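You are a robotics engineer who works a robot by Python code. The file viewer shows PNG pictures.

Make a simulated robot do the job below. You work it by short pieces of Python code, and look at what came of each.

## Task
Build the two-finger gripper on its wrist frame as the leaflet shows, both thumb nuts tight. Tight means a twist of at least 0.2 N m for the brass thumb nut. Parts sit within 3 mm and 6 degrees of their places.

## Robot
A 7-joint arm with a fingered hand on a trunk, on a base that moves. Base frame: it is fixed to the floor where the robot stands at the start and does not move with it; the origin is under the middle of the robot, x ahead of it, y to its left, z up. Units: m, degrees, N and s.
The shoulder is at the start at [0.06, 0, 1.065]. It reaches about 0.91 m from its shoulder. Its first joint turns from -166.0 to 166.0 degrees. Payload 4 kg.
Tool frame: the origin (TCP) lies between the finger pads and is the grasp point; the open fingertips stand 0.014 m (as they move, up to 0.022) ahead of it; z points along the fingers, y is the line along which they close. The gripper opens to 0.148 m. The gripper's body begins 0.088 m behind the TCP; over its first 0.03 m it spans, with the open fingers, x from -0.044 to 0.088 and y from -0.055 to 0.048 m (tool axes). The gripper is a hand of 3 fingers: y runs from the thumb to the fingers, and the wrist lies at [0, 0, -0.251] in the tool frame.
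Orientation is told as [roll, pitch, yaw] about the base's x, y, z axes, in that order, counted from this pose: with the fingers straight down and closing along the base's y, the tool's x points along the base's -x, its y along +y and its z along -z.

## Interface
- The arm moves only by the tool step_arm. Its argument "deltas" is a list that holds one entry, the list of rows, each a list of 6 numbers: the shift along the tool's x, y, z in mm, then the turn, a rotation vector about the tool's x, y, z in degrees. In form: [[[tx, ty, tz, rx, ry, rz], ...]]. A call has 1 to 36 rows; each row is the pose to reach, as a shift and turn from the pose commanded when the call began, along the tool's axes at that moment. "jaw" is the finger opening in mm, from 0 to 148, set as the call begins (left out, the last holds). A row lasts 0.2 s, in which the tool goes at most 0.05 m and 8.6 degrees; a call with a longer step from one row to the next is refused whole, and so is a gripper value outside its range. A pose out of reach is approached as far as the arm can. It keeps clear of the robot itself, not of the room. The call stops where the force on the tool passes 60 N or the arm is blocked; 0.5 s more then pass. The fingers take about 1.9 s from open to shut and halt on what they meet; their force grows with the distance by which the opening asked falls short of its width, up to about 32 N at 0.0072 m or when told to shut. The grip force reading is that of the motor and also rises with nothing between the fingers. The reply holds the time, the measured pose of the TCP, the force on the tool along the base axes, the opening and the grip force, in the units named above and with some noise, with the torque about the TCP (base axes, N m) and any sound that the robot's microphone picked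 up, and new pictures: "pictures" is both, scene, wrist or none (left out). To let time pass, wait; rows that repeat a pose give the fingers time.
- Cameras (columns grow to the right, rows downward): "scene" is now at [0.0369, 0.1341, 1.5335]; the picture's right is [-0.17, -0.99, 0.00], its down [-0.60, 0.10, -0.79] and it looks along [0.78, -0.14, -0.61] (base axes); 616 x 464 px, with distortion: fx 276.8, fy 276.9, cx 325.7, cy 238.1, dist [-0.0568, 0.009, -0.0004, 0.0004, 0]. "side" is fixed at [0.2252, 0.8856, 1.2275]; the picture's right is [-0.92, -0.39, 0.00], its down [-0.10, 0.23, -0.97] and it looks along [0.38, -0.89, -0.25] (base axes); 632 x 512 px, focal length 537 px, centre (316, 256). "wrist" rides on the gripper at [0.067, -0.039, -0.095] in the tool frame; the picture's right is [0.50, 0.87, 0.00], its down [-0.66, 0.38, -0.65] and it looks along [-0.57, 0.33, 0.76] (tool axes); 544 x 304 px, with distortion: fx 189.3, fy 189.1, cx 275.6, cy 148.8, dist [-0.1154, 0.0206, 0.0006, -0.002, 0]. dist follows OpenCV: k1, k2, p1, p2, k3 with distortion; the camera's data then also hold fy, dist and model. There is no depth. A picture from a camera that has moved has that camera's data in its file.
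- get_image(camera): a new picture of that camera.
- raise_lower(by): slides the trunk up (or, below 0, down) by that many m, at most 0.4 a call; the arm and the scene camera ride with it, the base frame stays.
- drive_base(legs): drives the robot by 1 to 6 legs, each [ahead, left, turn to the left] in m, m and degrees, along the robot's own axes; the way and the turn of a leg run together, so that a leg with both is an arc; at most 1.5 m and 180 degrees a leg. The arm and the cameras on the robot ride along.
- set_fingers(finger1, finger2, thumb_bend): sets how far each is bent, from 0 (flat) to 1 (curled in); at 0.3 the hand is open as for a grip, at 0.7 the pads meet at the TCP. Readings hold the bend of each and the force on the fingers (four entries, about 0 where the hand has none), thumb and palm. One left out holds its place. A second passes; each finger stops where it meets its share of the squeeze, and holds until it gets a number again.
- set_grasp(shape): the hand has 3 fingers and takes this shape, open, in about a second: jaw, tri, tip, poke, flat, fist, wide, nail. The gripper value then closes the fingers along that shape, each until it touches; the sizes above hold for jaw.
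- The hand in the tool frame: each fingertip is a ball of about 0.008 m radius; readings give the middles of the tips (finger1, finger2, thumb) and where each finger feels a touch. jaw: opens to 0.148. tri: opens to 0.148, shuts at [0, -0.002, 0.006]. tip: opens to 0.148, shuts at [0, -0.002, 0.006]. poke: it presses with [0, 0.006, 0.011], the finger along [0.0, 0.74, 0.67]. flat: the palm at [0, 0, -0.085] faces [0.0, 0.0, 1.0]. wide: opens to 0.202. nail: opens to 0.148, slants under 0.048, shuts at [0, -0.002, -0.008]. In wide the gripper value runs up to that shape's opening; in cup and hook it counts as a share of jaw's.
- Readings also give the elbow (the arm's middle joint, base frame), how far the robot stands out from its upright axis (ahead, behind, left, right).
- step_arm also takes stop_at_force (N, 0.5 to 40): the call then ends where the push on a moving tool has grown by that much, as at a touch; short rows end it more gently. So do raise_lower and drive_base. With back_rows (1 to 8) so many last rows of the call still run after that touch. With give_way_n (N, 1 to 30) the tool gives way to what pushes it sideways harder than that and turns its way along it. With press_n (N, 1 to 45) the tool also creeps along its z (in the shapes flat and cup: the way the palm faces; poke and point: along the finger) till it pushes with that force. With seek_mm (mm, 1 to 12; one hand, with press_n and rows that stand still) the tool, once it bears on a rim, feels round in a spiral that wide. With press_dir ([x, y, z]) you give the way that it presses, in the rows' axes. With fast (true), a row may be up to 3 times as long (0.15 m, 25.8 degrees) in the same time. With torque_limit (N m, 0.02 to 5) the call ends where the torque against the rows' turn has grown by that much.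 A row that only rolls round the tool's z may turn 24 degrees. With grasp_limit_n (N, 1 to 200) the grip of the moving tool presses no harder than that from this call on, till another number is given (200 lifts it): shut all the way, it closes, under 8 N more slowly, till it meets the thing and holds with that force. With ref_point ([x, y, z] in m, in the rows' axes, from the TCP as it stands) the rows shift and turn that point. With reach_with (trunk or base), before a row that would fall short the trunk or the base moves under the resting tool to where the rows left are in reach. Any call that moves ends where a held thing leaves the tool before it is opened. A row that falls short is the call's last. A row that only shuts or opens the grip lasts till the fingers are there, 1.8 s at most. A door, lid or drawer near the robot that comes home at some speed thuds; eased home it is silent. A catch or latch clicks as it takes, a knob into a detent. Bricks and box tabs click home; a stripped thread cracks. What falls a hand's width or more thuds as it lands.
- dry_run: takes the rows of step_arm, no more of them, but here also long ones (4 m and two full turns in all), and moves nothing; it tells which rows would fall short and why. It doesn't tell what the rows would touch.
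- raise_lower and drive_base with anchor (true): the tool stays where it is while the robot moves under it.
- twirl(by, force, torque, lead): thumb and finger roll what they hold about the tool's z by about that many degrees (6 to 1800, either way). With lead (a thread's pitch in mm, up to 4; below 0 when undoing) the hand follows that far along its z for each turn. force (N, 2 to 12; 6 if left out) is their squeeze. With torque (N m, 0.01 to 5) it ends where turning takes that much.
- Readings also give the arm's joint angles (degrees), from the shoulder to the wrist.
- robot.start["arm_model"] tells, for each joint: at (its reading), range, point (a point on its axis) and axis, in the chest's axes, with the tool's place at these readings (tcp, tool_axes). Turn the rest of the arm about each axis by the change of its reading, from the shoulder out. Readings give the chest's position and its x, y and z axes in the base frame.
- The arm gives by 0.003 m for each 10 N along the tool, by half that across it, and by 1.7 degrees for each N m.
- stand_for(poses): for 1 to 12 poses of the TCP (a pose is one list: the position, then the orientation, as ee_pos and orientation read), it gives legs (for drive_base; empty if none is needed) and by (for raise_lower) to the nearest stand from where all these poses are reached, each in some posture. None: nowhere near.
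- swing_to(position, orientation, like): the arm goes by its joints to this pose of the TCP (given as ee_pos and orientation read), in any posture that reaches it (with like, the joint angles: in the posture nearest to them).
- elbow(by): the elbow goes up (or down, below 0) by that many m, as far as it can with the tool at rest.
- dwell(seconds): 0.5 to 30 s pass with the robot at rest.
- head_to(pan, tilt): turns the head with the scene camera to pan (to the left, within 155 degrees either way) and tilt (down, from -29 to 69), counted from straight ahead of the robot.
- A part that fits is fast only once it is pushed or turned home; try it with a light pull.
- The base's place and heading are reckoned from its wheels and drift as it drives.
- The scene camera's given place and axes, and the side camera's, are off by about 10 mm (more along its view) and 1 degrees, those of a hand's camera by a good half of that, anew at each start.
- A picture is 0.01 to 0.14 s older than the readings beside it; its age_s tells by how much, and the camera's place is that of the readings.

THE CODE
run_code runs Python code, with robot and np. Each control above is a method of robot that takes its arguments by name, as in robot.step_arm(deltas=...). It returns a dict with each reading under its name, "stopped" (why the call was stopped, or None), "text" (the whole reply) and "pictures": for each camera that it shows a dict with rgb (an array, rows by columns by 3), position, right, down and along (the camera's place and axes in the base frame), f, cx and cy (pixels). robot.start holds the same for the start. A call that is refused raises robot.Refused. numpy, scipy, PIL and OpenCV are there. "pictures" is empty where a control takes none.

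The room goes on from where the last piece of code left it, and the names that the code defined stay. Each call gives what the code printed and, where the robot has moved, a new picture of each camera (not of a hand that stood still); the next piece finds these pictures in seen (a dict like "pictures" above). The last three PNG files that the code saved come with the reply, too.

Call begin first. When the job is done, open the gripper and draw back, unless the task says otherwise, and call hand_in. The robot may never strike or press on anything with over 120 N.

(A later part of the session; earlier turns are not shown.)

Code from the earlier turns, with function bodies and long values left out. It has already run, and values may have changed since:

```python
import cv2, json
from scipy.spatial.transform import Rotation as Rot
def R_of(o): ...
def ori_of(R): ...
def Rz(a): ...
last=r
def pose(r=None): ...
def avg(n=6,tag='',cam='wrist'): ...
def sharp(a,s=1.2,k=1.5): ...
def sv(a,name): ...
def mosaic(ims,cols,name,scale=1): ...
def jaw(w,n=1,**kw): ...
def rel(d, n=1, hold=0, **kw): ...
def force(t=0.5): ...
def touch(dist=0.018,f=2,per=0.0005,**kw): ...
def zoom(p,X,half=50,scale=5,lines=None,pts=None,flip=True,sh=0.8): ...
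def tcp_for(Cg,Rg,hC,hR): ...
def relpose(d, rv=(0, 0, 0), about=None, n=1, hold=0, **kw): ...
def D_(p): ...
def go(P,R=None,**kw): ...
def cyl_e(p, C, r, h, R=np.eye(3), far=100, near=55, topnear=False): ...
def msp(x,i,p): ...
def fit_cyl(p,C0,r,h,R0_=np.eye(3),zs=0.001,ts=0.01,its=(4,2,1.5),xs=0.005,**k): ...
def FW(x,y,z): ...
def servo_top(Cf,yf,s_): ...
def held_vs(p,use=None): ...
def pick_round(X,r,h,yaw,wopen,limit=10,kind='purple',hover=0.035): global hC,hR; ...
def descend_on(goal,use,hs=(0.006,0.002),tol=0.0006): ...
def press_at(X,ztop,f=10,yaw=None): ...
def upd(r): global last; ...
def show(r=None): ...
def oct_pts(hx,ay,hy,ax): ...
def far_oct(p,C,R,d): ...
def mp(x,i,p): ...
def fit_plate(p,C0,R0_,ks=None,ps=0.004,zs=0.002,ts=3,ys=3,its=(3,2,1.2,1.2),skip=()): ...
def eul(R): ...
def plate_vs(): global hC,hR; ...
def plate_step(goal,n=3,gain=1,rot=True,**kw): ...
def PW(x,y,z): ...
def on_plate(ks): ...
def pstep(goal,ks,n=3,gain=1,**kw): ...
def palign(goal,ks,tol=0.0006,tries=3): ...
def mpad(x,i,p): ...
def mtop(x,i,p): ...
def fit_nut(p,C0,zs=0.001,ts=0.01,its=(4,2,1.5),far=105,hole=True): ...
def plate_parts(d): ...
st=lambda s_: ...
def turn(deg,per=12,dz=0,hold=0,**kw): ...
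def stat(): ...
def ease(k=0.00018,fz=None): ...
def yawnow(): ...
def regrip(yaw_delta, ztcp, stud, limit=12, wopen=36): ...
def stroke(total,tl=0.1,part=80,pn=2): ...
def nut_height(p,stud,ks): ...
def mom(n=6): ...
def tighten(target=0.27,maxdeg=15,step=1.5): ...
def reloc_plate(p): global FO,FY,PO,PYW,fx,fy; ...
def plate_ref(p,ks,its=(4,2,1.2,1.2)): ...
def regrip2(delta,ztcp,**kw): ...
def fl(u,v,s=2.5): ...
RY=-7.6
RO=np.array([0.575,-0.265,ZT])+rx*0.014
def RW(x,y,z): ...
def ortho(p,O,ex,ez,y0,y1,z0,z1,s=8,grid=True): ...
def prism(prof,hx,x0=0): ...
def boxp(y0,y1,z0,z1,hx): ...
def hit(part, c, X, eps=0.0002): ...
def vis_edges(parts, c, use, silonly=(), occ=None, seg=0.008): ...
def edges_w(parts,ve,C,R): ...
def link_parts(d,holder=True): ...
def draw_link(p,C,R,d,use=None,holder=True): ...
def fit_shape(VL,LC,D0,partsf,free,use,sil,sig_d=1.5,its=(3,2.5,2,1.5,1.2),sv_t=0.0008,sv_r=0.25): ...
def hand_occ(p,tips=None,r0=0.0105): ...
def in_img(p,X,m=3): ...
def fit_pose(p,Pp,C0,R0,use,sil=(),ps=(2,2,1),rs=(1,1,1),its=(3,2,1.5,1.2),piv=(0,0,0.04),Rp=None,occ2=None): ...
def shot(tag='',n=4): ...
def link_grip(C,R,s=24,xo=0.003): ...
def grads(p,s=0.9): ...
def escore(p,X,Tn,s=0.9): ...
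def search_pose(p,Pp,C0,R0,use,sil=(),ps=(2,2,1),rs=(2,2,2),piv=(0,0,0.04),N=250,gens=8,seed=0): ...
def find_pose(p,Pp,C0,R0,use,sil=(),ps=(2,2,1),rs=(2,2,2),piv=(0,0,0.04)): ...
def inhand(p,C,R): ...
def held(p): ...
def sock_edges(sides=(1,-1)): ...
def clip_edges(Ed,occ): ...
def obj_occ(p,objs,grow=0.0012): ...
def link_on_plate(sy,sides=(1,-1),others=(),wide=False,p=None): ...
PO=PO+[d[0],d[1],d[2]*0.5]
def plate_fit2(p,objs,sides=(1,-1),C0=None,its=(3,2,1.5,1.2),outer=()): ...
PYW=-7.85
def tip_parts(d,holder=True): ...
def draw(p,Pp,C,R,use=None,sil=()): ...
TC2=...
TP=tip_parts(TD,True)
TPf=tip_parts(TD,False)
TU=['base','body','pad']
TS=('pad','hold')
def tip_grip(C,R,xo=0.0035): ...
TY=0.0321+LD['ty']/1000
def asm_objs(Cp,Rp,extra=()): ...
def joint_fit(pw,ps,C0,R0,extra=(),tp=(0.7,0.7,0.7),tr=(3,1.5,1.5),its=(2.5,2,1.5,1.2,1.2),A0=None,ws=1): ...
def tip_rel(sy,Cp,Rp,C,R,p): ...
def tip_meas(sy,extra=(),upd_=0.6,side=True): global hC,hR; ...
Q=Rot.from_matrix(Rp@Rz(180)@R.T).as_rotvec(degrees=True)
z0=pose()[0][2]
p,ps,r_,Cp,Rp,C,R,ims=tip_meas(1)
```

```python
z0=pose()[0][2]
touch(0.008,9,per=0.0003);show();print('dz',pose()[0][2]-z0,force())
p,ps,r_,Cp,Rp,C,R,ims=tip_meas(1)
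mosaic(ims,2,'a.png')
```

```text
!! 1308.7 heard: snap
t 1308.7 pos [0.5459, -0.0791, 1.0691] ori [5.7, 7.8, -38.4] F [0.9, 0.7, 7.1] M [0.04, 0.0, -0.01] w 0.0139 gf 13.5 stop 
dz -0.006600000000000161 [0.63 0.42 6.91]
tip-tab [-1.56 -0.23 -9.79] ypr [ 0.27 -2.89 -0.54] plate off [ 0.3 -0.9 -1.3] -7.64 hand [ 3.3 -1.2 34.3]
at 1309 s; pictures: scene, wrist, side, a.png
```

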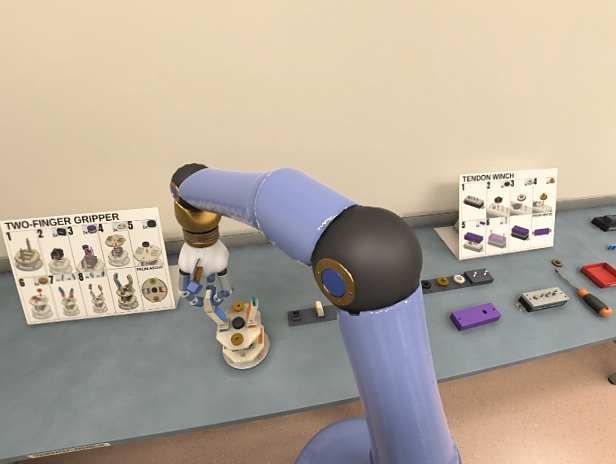

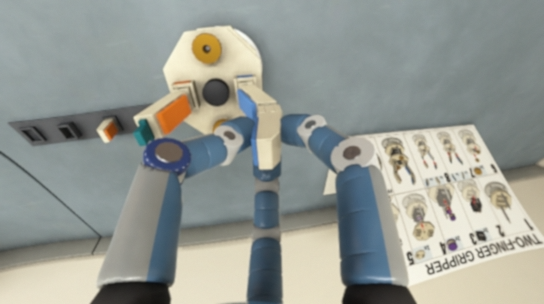

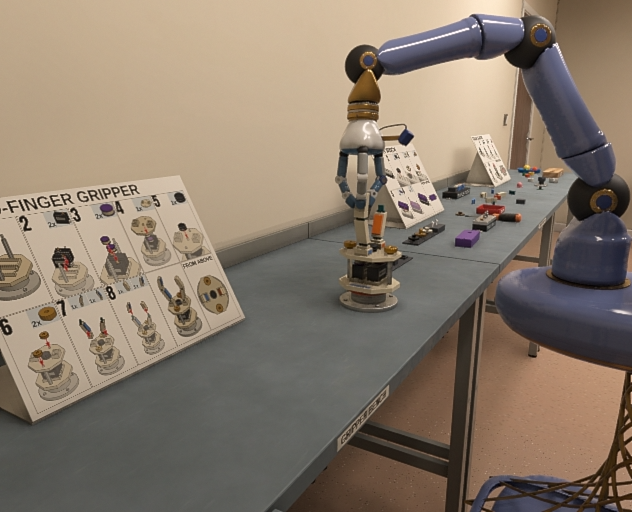

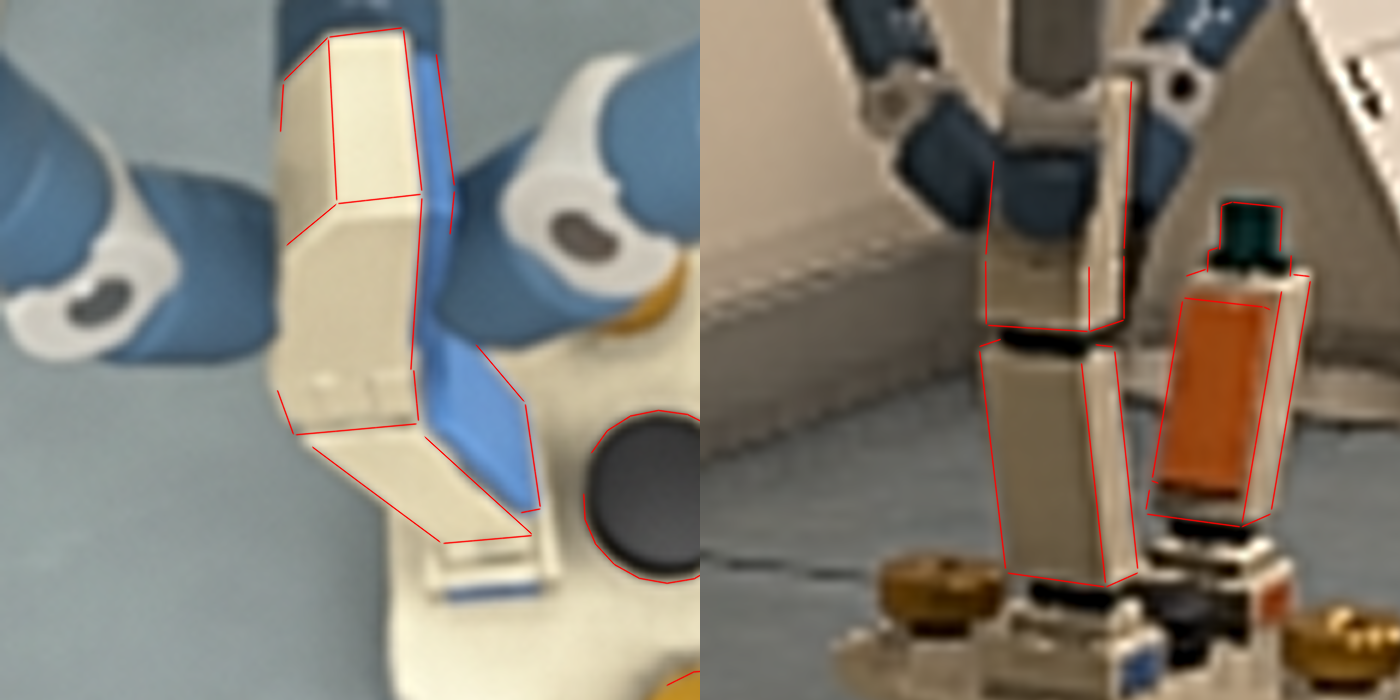

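```python
rel([0,0,0.0022],3);print(force());rel([0,0,0.0012],2,stop_at_force=6);print('pull',force())
ease(fz=0)
jaw(48,1)
P,R=pose();go(P+[0,0,0.055],R,step=0.012,stop_at_force=4)
BT=(TPf,np.array([0,TY,0.0005+0.0772]),Rz(180))
p=shot();C,R,E=find_pose(p,TPf,PW(*BT[1]),Rz(PYW+180),TU,TS,ps=(1.5,1.5,1),rs=(1,1,1),piv=(0,0,0.025));print(Rz(PYW).T@(C-PO),eul(R))
sv(zoom(p,C+[0,0,0.0],70,5,lines=E),'b.png')
Ct,Rt0=TC2['ot'][0],Rz(RY)
G,Rg=tip_grip(Ct,Rt0);print(G,ori_of(Rg))
P,R=pose();go([G[0],G[1],P[2]],Rg)
go(G-Rg[:,2]*0.045,Rg,hold=0) if False else go(G-Rg[:,2]*0.045,Rg)
print(last['elbow'],last['joint angles'])
p=shot();Ct,Rl,E=find_pose(p,TP,Ct,Rt0,TU+['hold'],TS,ps=(2,2,0.8),rs=(0.5,0.5,1),piv=(0,0,0.025));print(Rz(RY).T@(Ct-RO),eul(Rl))
G,Rg=tip_grip(Ct,Rt0)
go(G-Rg[:,2]*0.015,Rg,step=0.008,stop_at_force=3)
p=shot();Ct,Rl,E=find_pose(p,TP,Ct,Rt0,TU+['hold'],TS,ps=(1.5,1.5,0.8),rs=(0.5,0.5,1),piv=(0,0,0.025));print(Rz(RY).T@(Ct-RO),eul(Rl))
G,Rg=tip_grip(Ct,Rt0)
go(G,Rg,step=0.005,stop_at_force=3);jaw(37,1)
p=shot();Ct,Rl,E=find_pose(p,TP,Ct,Rt0,TU+['hold'],TS,ps=(1.5,1.5,0.8),rs=(0.5,0.5,1),piv=(0,0,0.025));print(Rz(RY).T@(Ct-RO),eul(Rl))
G,Rg=tip_grip(Ct,Rt0);print('off',Rz(RY).T@(G-p['tcp'][0])*1000);show()
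sv(zoom(p,Ct+[0,0,0.03],60,6,lines=E),'a.png')
```

```text
[-0.02 -0.28  1.13]
pull [-0.4  -0.29 -1.73]
[-0.0012  0.0459  0.0803] [172.95  -0.64   0.82]
[ 0.5829 -0.3317  0.8845] [ -7.8102  -4.4861 -37.2936]
[0.3118, -0.3281, 1.3479] [-2.9, 28.3, 12.5, 99.9, -17.9, 55.9, -36.1]
[-0.0022 -0.0693  0.0045] [-7.75 -0.1  -0.05]
[-0.0008 -0.07    0.0042] [-6.73 -0.12 -0.03]
[-0.0013 -0.0701  0.0034] [-7.23  0.12 -0.43]
off [-0.1381 -0.7936 -1.0386]
t 1325.1 pos [0.5826, -0.3313, 0.8859] ori [-8.0, -4.7, -37.1] F [0.11, -0.25, 0.07] M [-0.03, 0.0, -0.04] w 0.0386 gf 0.2 stop
at 1325 s; pictures: scene, wrist, side, b.png, a.png
```

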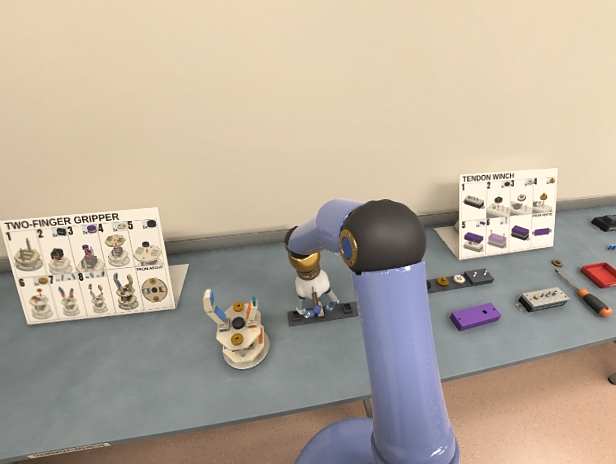

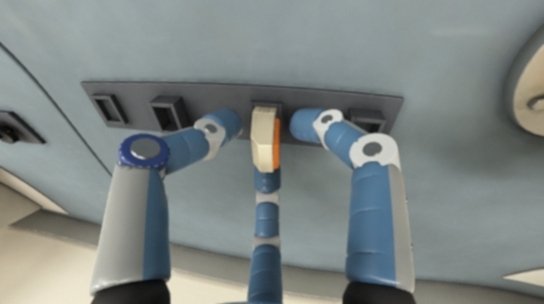

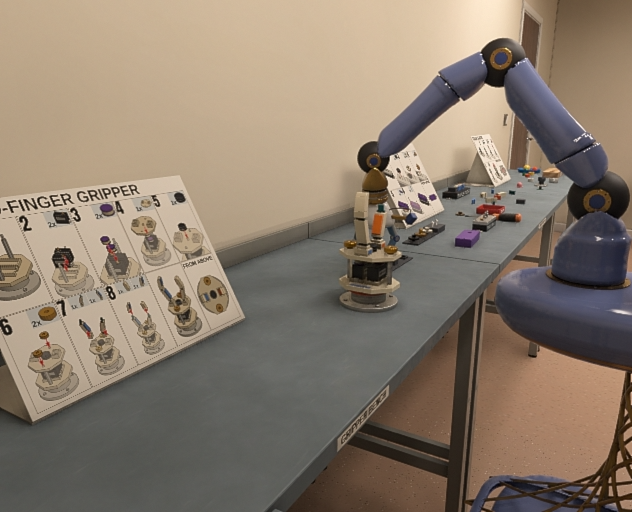

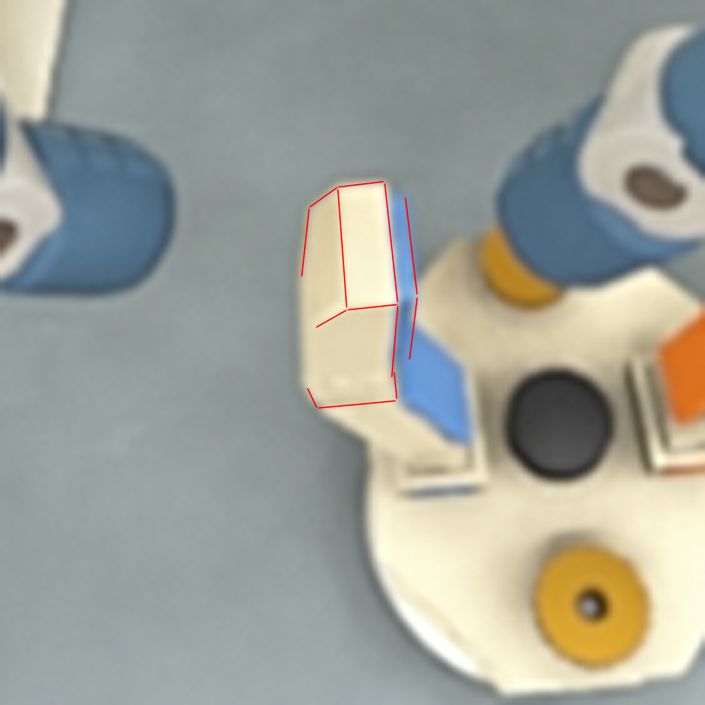

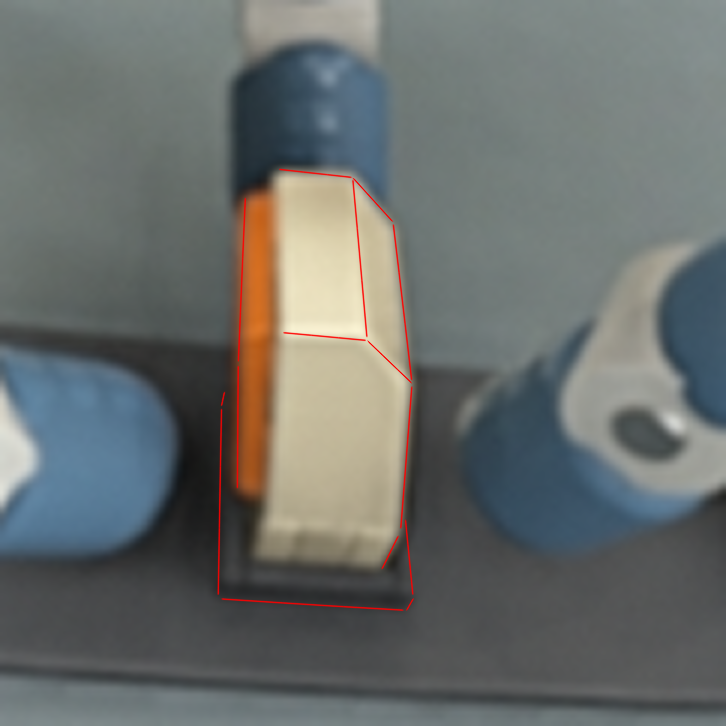

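```python
rel(Rz(RY)@[0,-0.0003,-0.0005])
jaw(0,2,grasp_limit_n=14);show();print(last['finger forces'],last['touch'])
print(ease(fz=0))
rel([0,0,0.006],4,stop_at_force=6);show()
rel([0,0,0.018],4,stop_at_force=6);show()
p=shot();P,R=p['tcp'];C2,R2,E=find_pose(p,TPf,Ct+[0,0,0.024],Rt0,TU,TS,ps=(2,2,1),rs=(2.5,2.5,3),piv=(0,0,0.025));print(Rz(RY).T@(C2-RO),eul(R2))
print(last['finger forces'],last['touch'])
hC,hR=inhand(p,C2,R2);print(hC*1000)
mosaic([zoom(p,C2+[0,0,0.025],43,8,lines=E),zoom(p,C2+[0,0,0.025],43,8)],2,'a.png')
```

```text
t 1327.1 pos [0.5821, -0.3321, 0.8851] ori [-8.0, -4.7, -37.1] F [0.24, 0.24, 0.15] M [0.0, -0.03, 0.01] w 0.0165 gf 9.9 stop 
[8.3, 6.9, 0.0, 0.1, 8.0, 0.1] [[0.0098, 0.0033, 0.0058], [-0.006, 0.0043, 0.0053], [0.0033, -0.0124, 0.0062]]
[0.12 0.45 0.23]
t 1328.9 pos [0.5829, -0.3322, 0.8902] ori [-7.8, -4.7, -37.1] F [0.1, 0.1, 0.0] M [0.02, -0.01, 0.0] w 0.0165 gf 9.4 stop 
t 1330.1 pos [0.5856, -0.3312, 0.9074] ori [-7.8, -4.7, -37.1] F [0.4, -0.5, 0.1] M [-0.01, -0.01, 0.0] w 0.0167 gf 10.4 stop 
[ 0.0022 -0.0699  0.0271] [-5.01 -3.52 -1.13]
[10.3, 6.0, 0.0, 0.0, 10.0, 0.0] [[0.0111, 0.003, 0.0065], [-0.0051, 0.0033, 0.0046], [0.0038, -0.0123, 0.0065]]
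[ 2.2997 -2.3616 30.3064]
at 1330 s; pictures: scene, wrist, side, a.png
```

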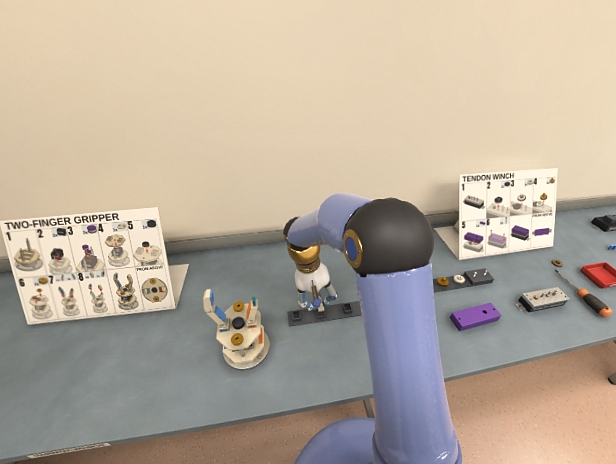

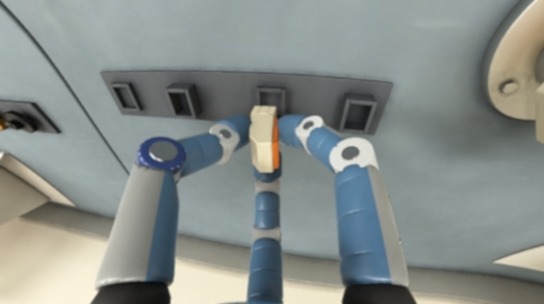

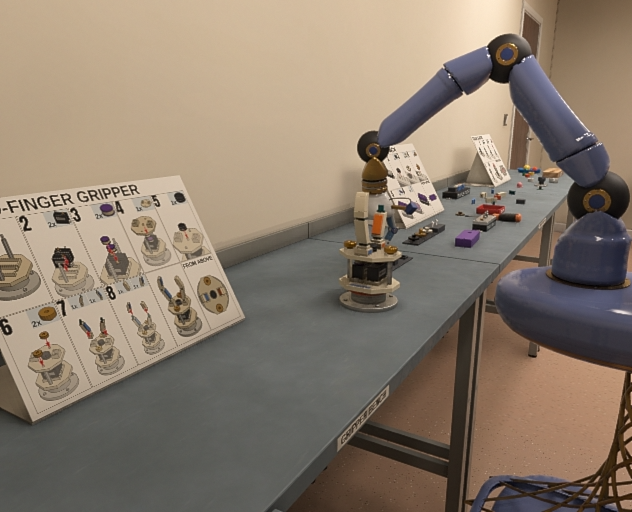

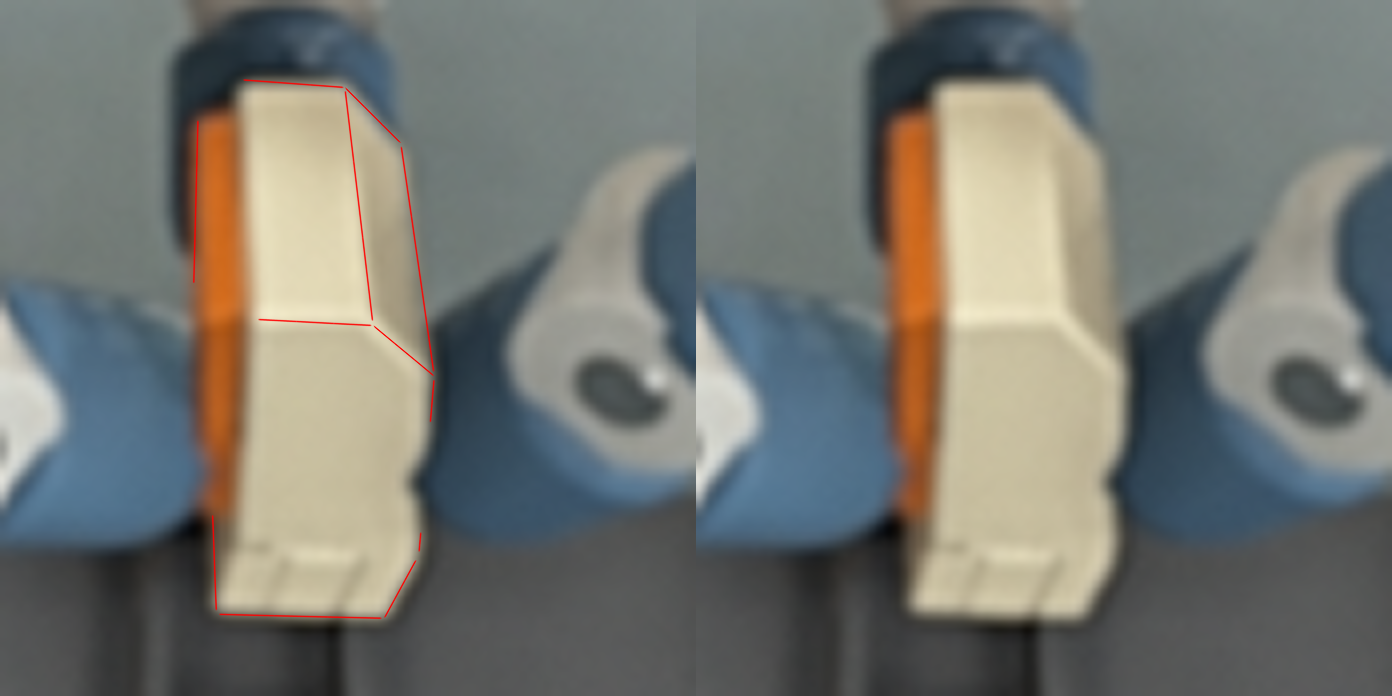

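```python
v=C2+R2@[0,0,0.025]-p['position'];v/=np.linalg.norm(v);hC,hR=inhand(p,C2+v*0.0025,R2)
rel([0,0,0.21],8)
P_,R_=tcp_for(PW(0,-TY-0.02,0.12),Rz(PYW),hC,hR);go(P_,R_)
P_,R_=tcp_for(PW(0,-TY,0.112),Rz(PYW),hC,hR);go(P_,R_,step=0.01,stop_at_force=4);rel([0,0,0],1,hold=1);show();print(last['elbow'],last['joint angles'],last['finger forces'])
p=shot();C2,R2,E=find_pose(p,TPf,*held(p),TU,TS,ps=(0.7,0.7,0.5),rs=(1.5,1.5,1.5),piv=(0,0,0.025));h2,r2=inhand(p,C2,R2);print(hC*1000,h2*1000,eul(hR.T@r2),eul(R2))
EX=[BT]
p,ps,r_,Cp,Rp,C,R,ims=tip_meas(-1,EX,upd_=1)
mosaic(ims,2,'a.png')
```

```text
t 1336.2 pos [0.5345, -0.1616, 1.1035] ori [-9.3, -1.2, -40.1] F [0.14, 0.18, -0.05] M [0.01, -0.03, -0.01] w 0.0179 gf 14.0 stop 
[0.2688, -0.2815, 1.3677] [-17.9, 21.0, 20.0, 79.7, -11.4, 88.7, -20.0] [14.7, 6.6, 0.1, 0.1, 14.7, 0.0]
[ 0.8964 -1.7915 32.2953] [ 1.9181 -3.1066 31.0928] [ 0.13  1.61 -0.74] [-7.99  1.85 -1.28]
tip-tab [-1.71  0.76 26.47] ypr [-0.4   1.89 -1.34] plate off [ 0.6 -1.8 -0. ] -7.77 hand [ 1.8 -3.1 31.2]
at 1336 s; pictures: scene, wrist, side, a.png
```

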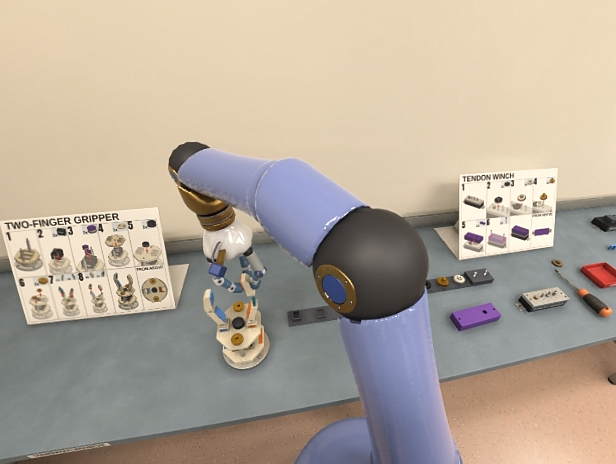

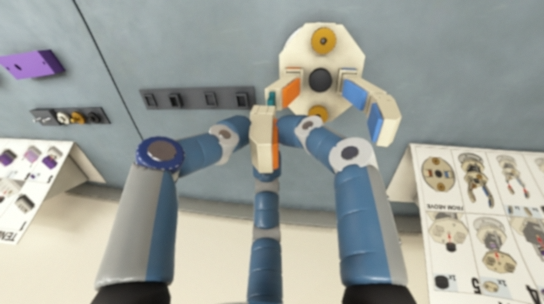

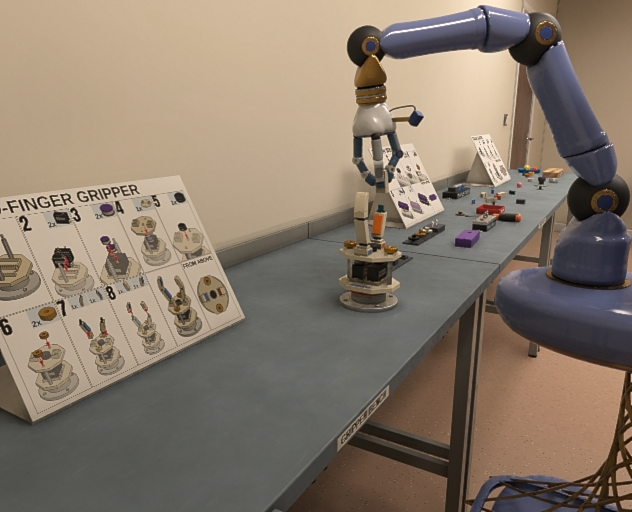

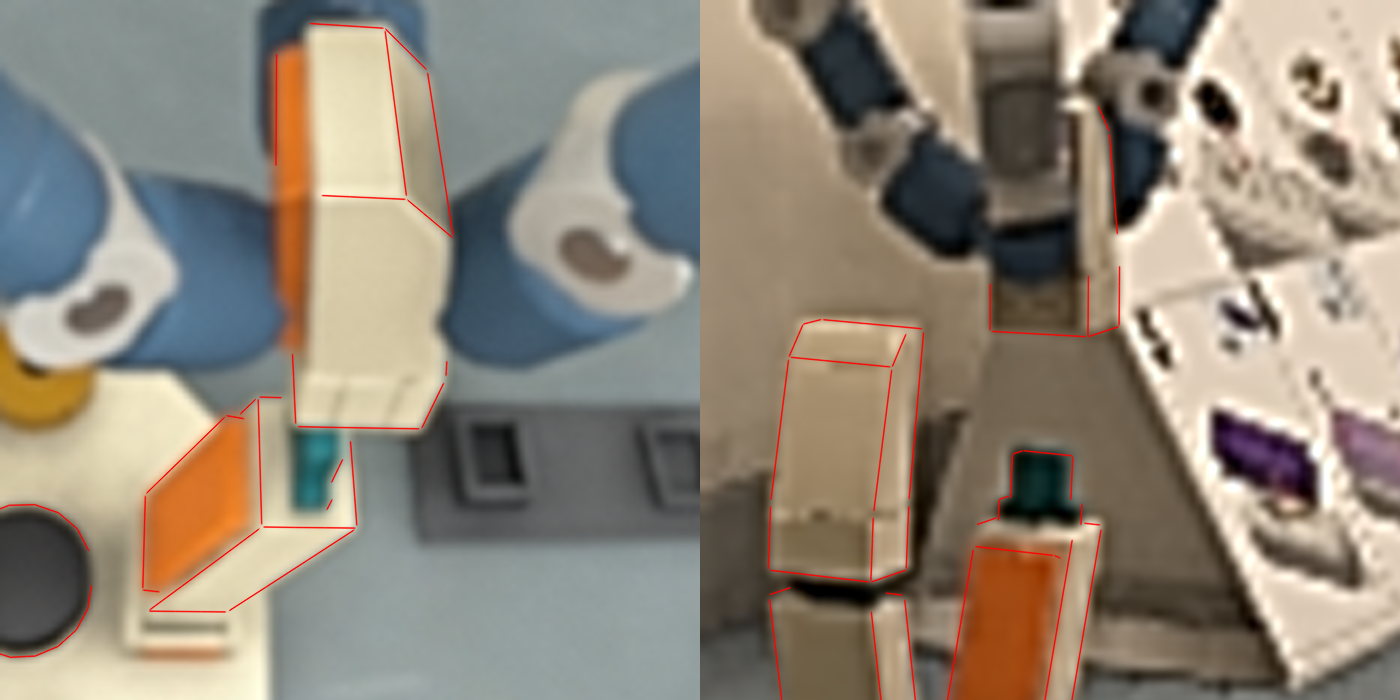

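```python
Q=Rot.from_matrix(Rp@R.T).as_rotvec(degrees=True)
relpose(Rp@(np.array([0,0,0.009])-r_),0.85*Q,about=C,n=5,hold=1,stop_at_force=3)
p,ps,r_,Cp,Rp,C,R,ims=tip_meas(-1,EX)
Q=Rot.from_matrix(Rp@R.T).as_rotvec(degrees=True)
d=np.array([0,0,0.003])-r_;d[:2]*=0.8
relpose(Rp@d,0.5*Q,about=C,n=4,hold=1,stop_at_force=1.5)
p,ps,r_,Cp,Rp,C,R,ims=tip_meas(-1,EX)
for k in range(3):
    if np.linalg.norm(r_[:2])<0.0005: break
    d=-r_*0.7;d[2]=0
    rel(Rp@d,1,hold=1)
    p,ps,r_,Cp,Rp,C,R,ims=tip_meas(-1,EX)
mosaic(ims,2,'a.png')
```

```text
tip-tab [0.34 0.47 9.08] ypr [-0.2   0.33 -0.1 ] plate off [ 0.9 -0.7 -0.2] -7.7 hand [ 2.  -3.1 31.1]
tip-tab [-1.14 -0.35  3.05] ypr [ 0.14  0.21 -0.  ] plate off [ 0.5 -0.8  0.2] -7.72 hand [ 1.8 -3.  31.3]
tip-tab [ 0.24 -0.14  3.47] ypr [-0.14  0.31 -0.12] plate off [ 0.8 -0.2  0.6] -7.74 hand [ 1.8 -3.1 31.3]
at 1340 s; pictures: scene, wrist, side, a.png
```

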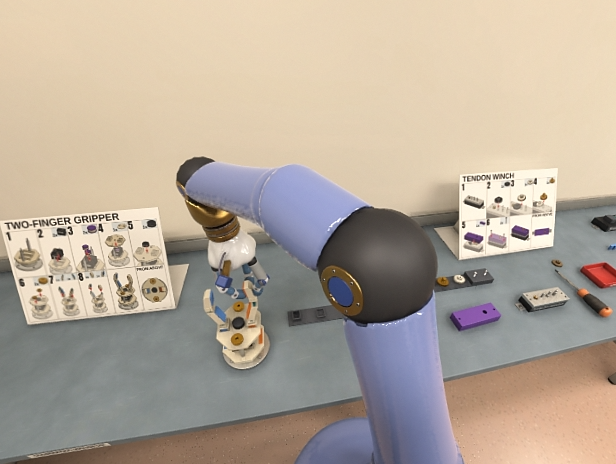

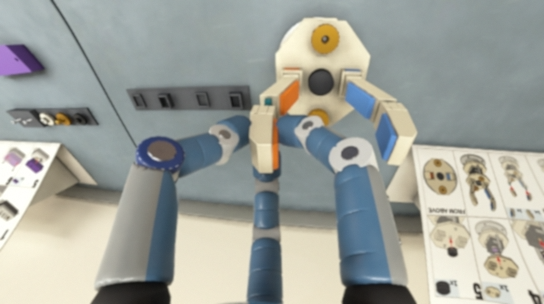

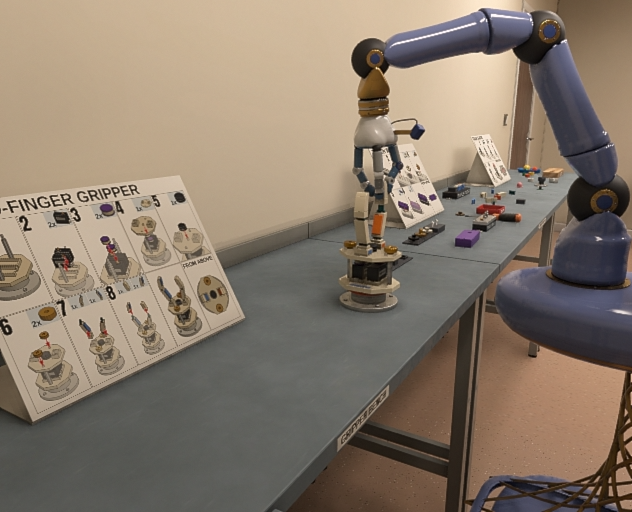

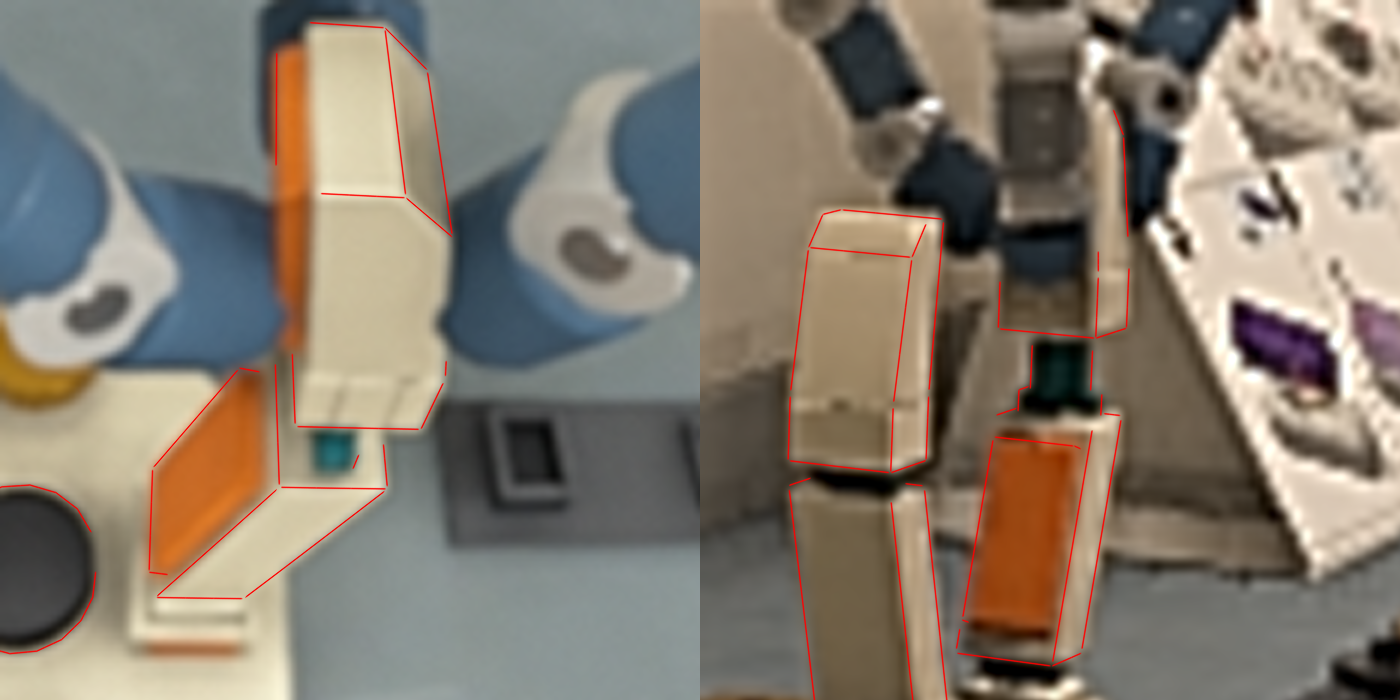

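```python
z0=pose()[0][2]
touch(0.008,2.2,per=0.0003);show();print('dz',pose()[0][2]-z0,force())
p,ps,r_,Cp,Rp,C,R,ims=tip_meas(-1,EX)
mosaic(ims,2,'a.png')
```

```text
t 1345.4 pos [0.5344, -0.1608, 1.0749] ori [-7.3, -2.1, -39.6] F [-0.6, -1.0, 0.7] M [-0.03, 0.01, 0.0] w 0.0179 gf 13.8 stop stopped in row 23: the force on the tool changed by as much as was ask
dz -0.006599999999999939 [0.1  0.11 0.56]
tip-tab [-0.02  0.16 -2.  ] ypr [-0.38  0.47 -0.6 ] plate off [-0.5  0.  -0.2] -7.78 hand [ 1.9 -3.3 31. ]
at 1346 s; pictures: scene, wrist, side, a.png
```

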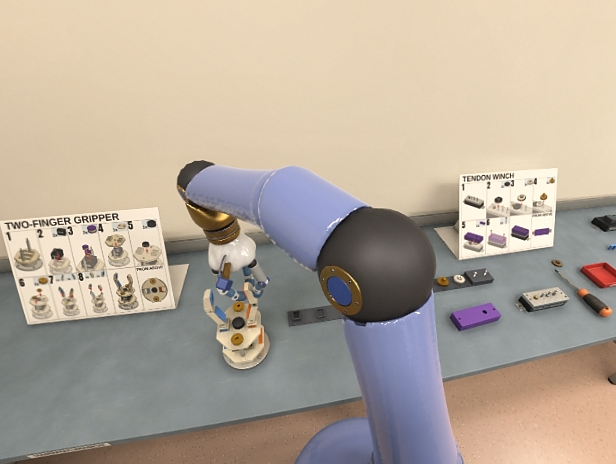

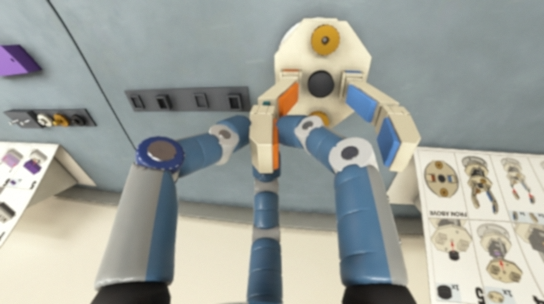

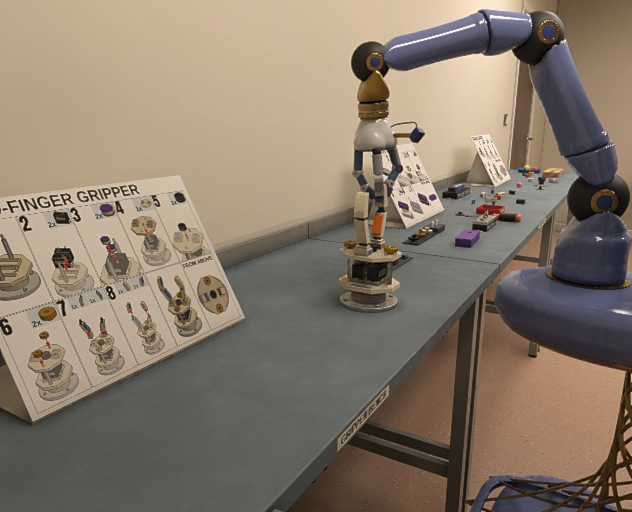

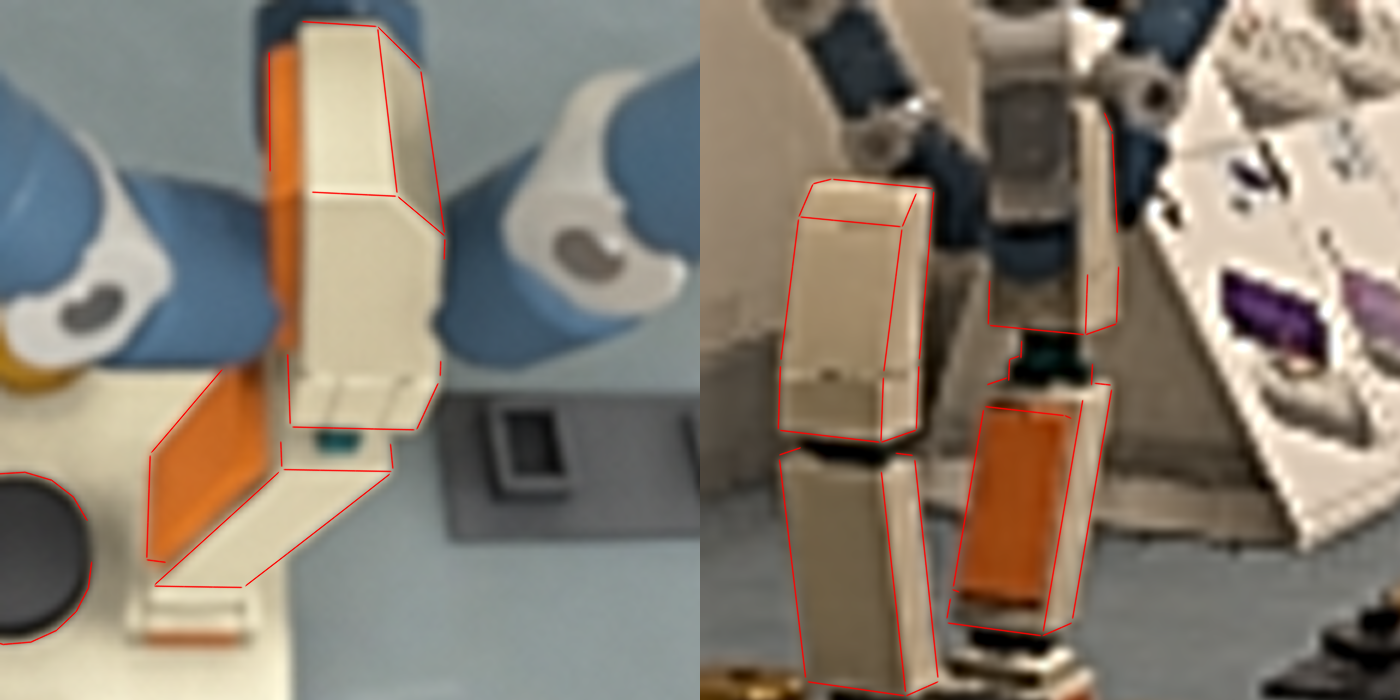

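```python
z0=pose()[0][2]
touch(0.0105,9,per=0.0003);show();print('dz',pose()[0][2]-z0,force())
p,ps,r_,Cp,Rp,C,R,ims=tip_meas(-1,EX)
mosaic(ims,2,'a.png')
```

```text
!! 1353.6 heard: snap
t 1353.6 pos [0.5351, -0.1615, 1.066] ori [-7.2, -2.1, -39.6] F [1.8, 2.1, 7.8] M [-0.05, 0.04, 0.01] w 0.0185 gf 14.1 stop 
dz -0.008899999999999908 [1.71 0.53 8.14]
tip-tab [ 0.3  -0.2  -9.78] ypr [-0.32 -0.5  -0.15] plate off [ 0.6 -0.1 -0.6] -7.96 hand [ 1.6 -3.2 30.3]
at 1354 s; pictures: scene, wrist, side, a.png
```

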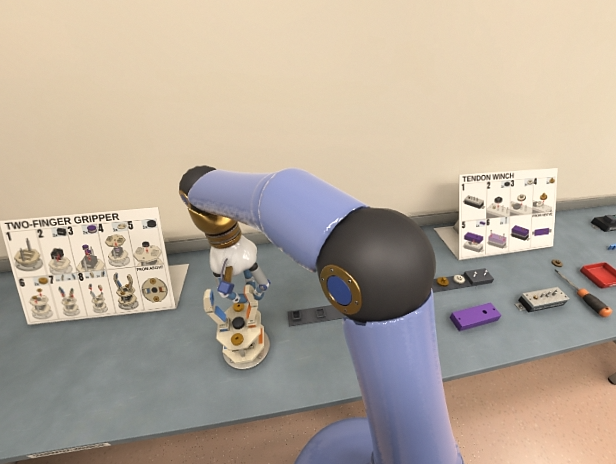

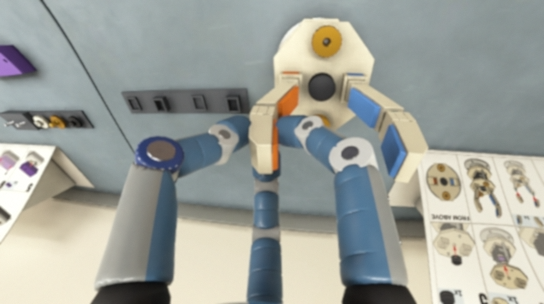

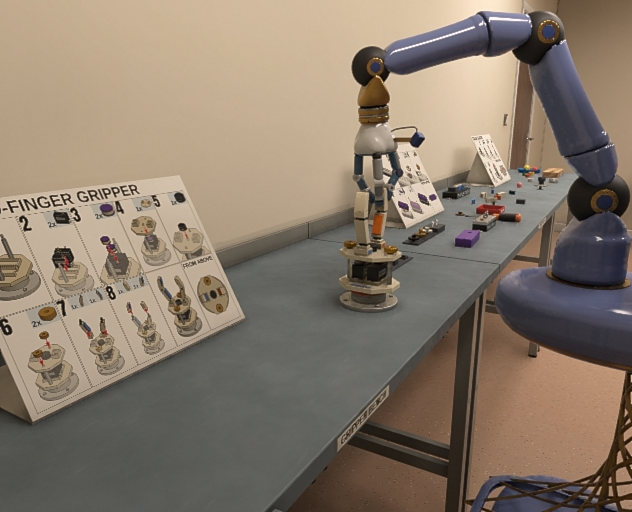

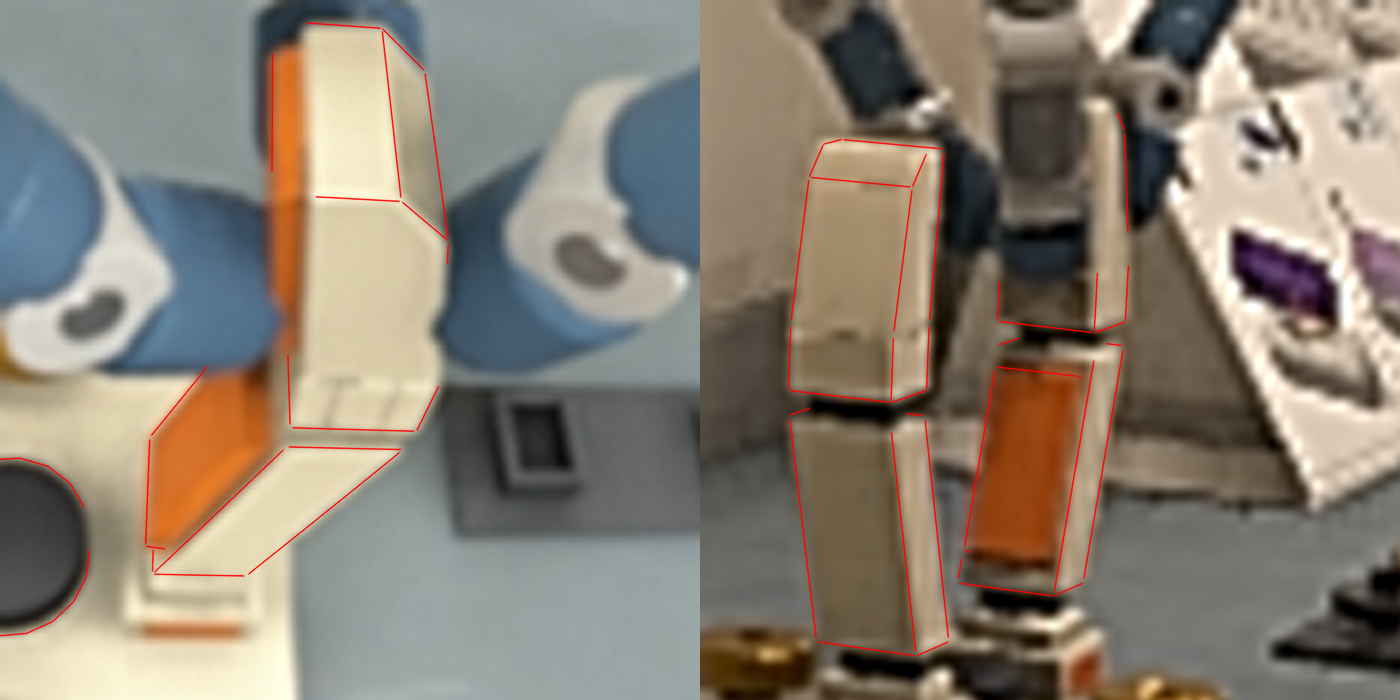

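```python
rel([0,0,0.0025],3);print(force());rel([0,0,0.0014],2,stop_at_force=6);print('pull',force())
ease(fz=0)
jaw(42,1)
P,R=pose();go(P+[0,0,0.07],R,step=0.012,stop_at_force=4)
jaw(140,1)
go(PW(0.0,0,0.20),R_of([0,0,PYW-30]));ptop=shot()
go(PW(-0.11,0,0.20),R_of([0,0,PYW-30]));print(last['elbow'],last['joint angles']);pfr=shot()
mosaic([zoom(ptop,PW(0,0,0.03),69,5),zoom(pfr,PW(0,0,0.02),69,5)],2,'a.png')
ps=D_(avg(8,cam='side'))
a=np.array(ps.get('avg',ps['rgb']),np.float32)
mosaic([cv2.resize(sharp(a[255:425,0:250],1.2,0.6),None,fx=4,fy=4,interpolation=cv2.INTER_CUBIC),],1,'b.png')
sv(zoom(ps,PW(0,0,0.01),75,6),'c.png')
```

```text
[-0.38  2.69  0.9 ]
pull [-0.03  0.72 -2.33]
[0.1624, -0.2951, 1.4011] [-20.3, 2.4, 24.7, 92.9, -1.3, 84.9, -15.3]
at 1367 s; pictures: scene, wrist, side, a.png, b.png, c.png
```

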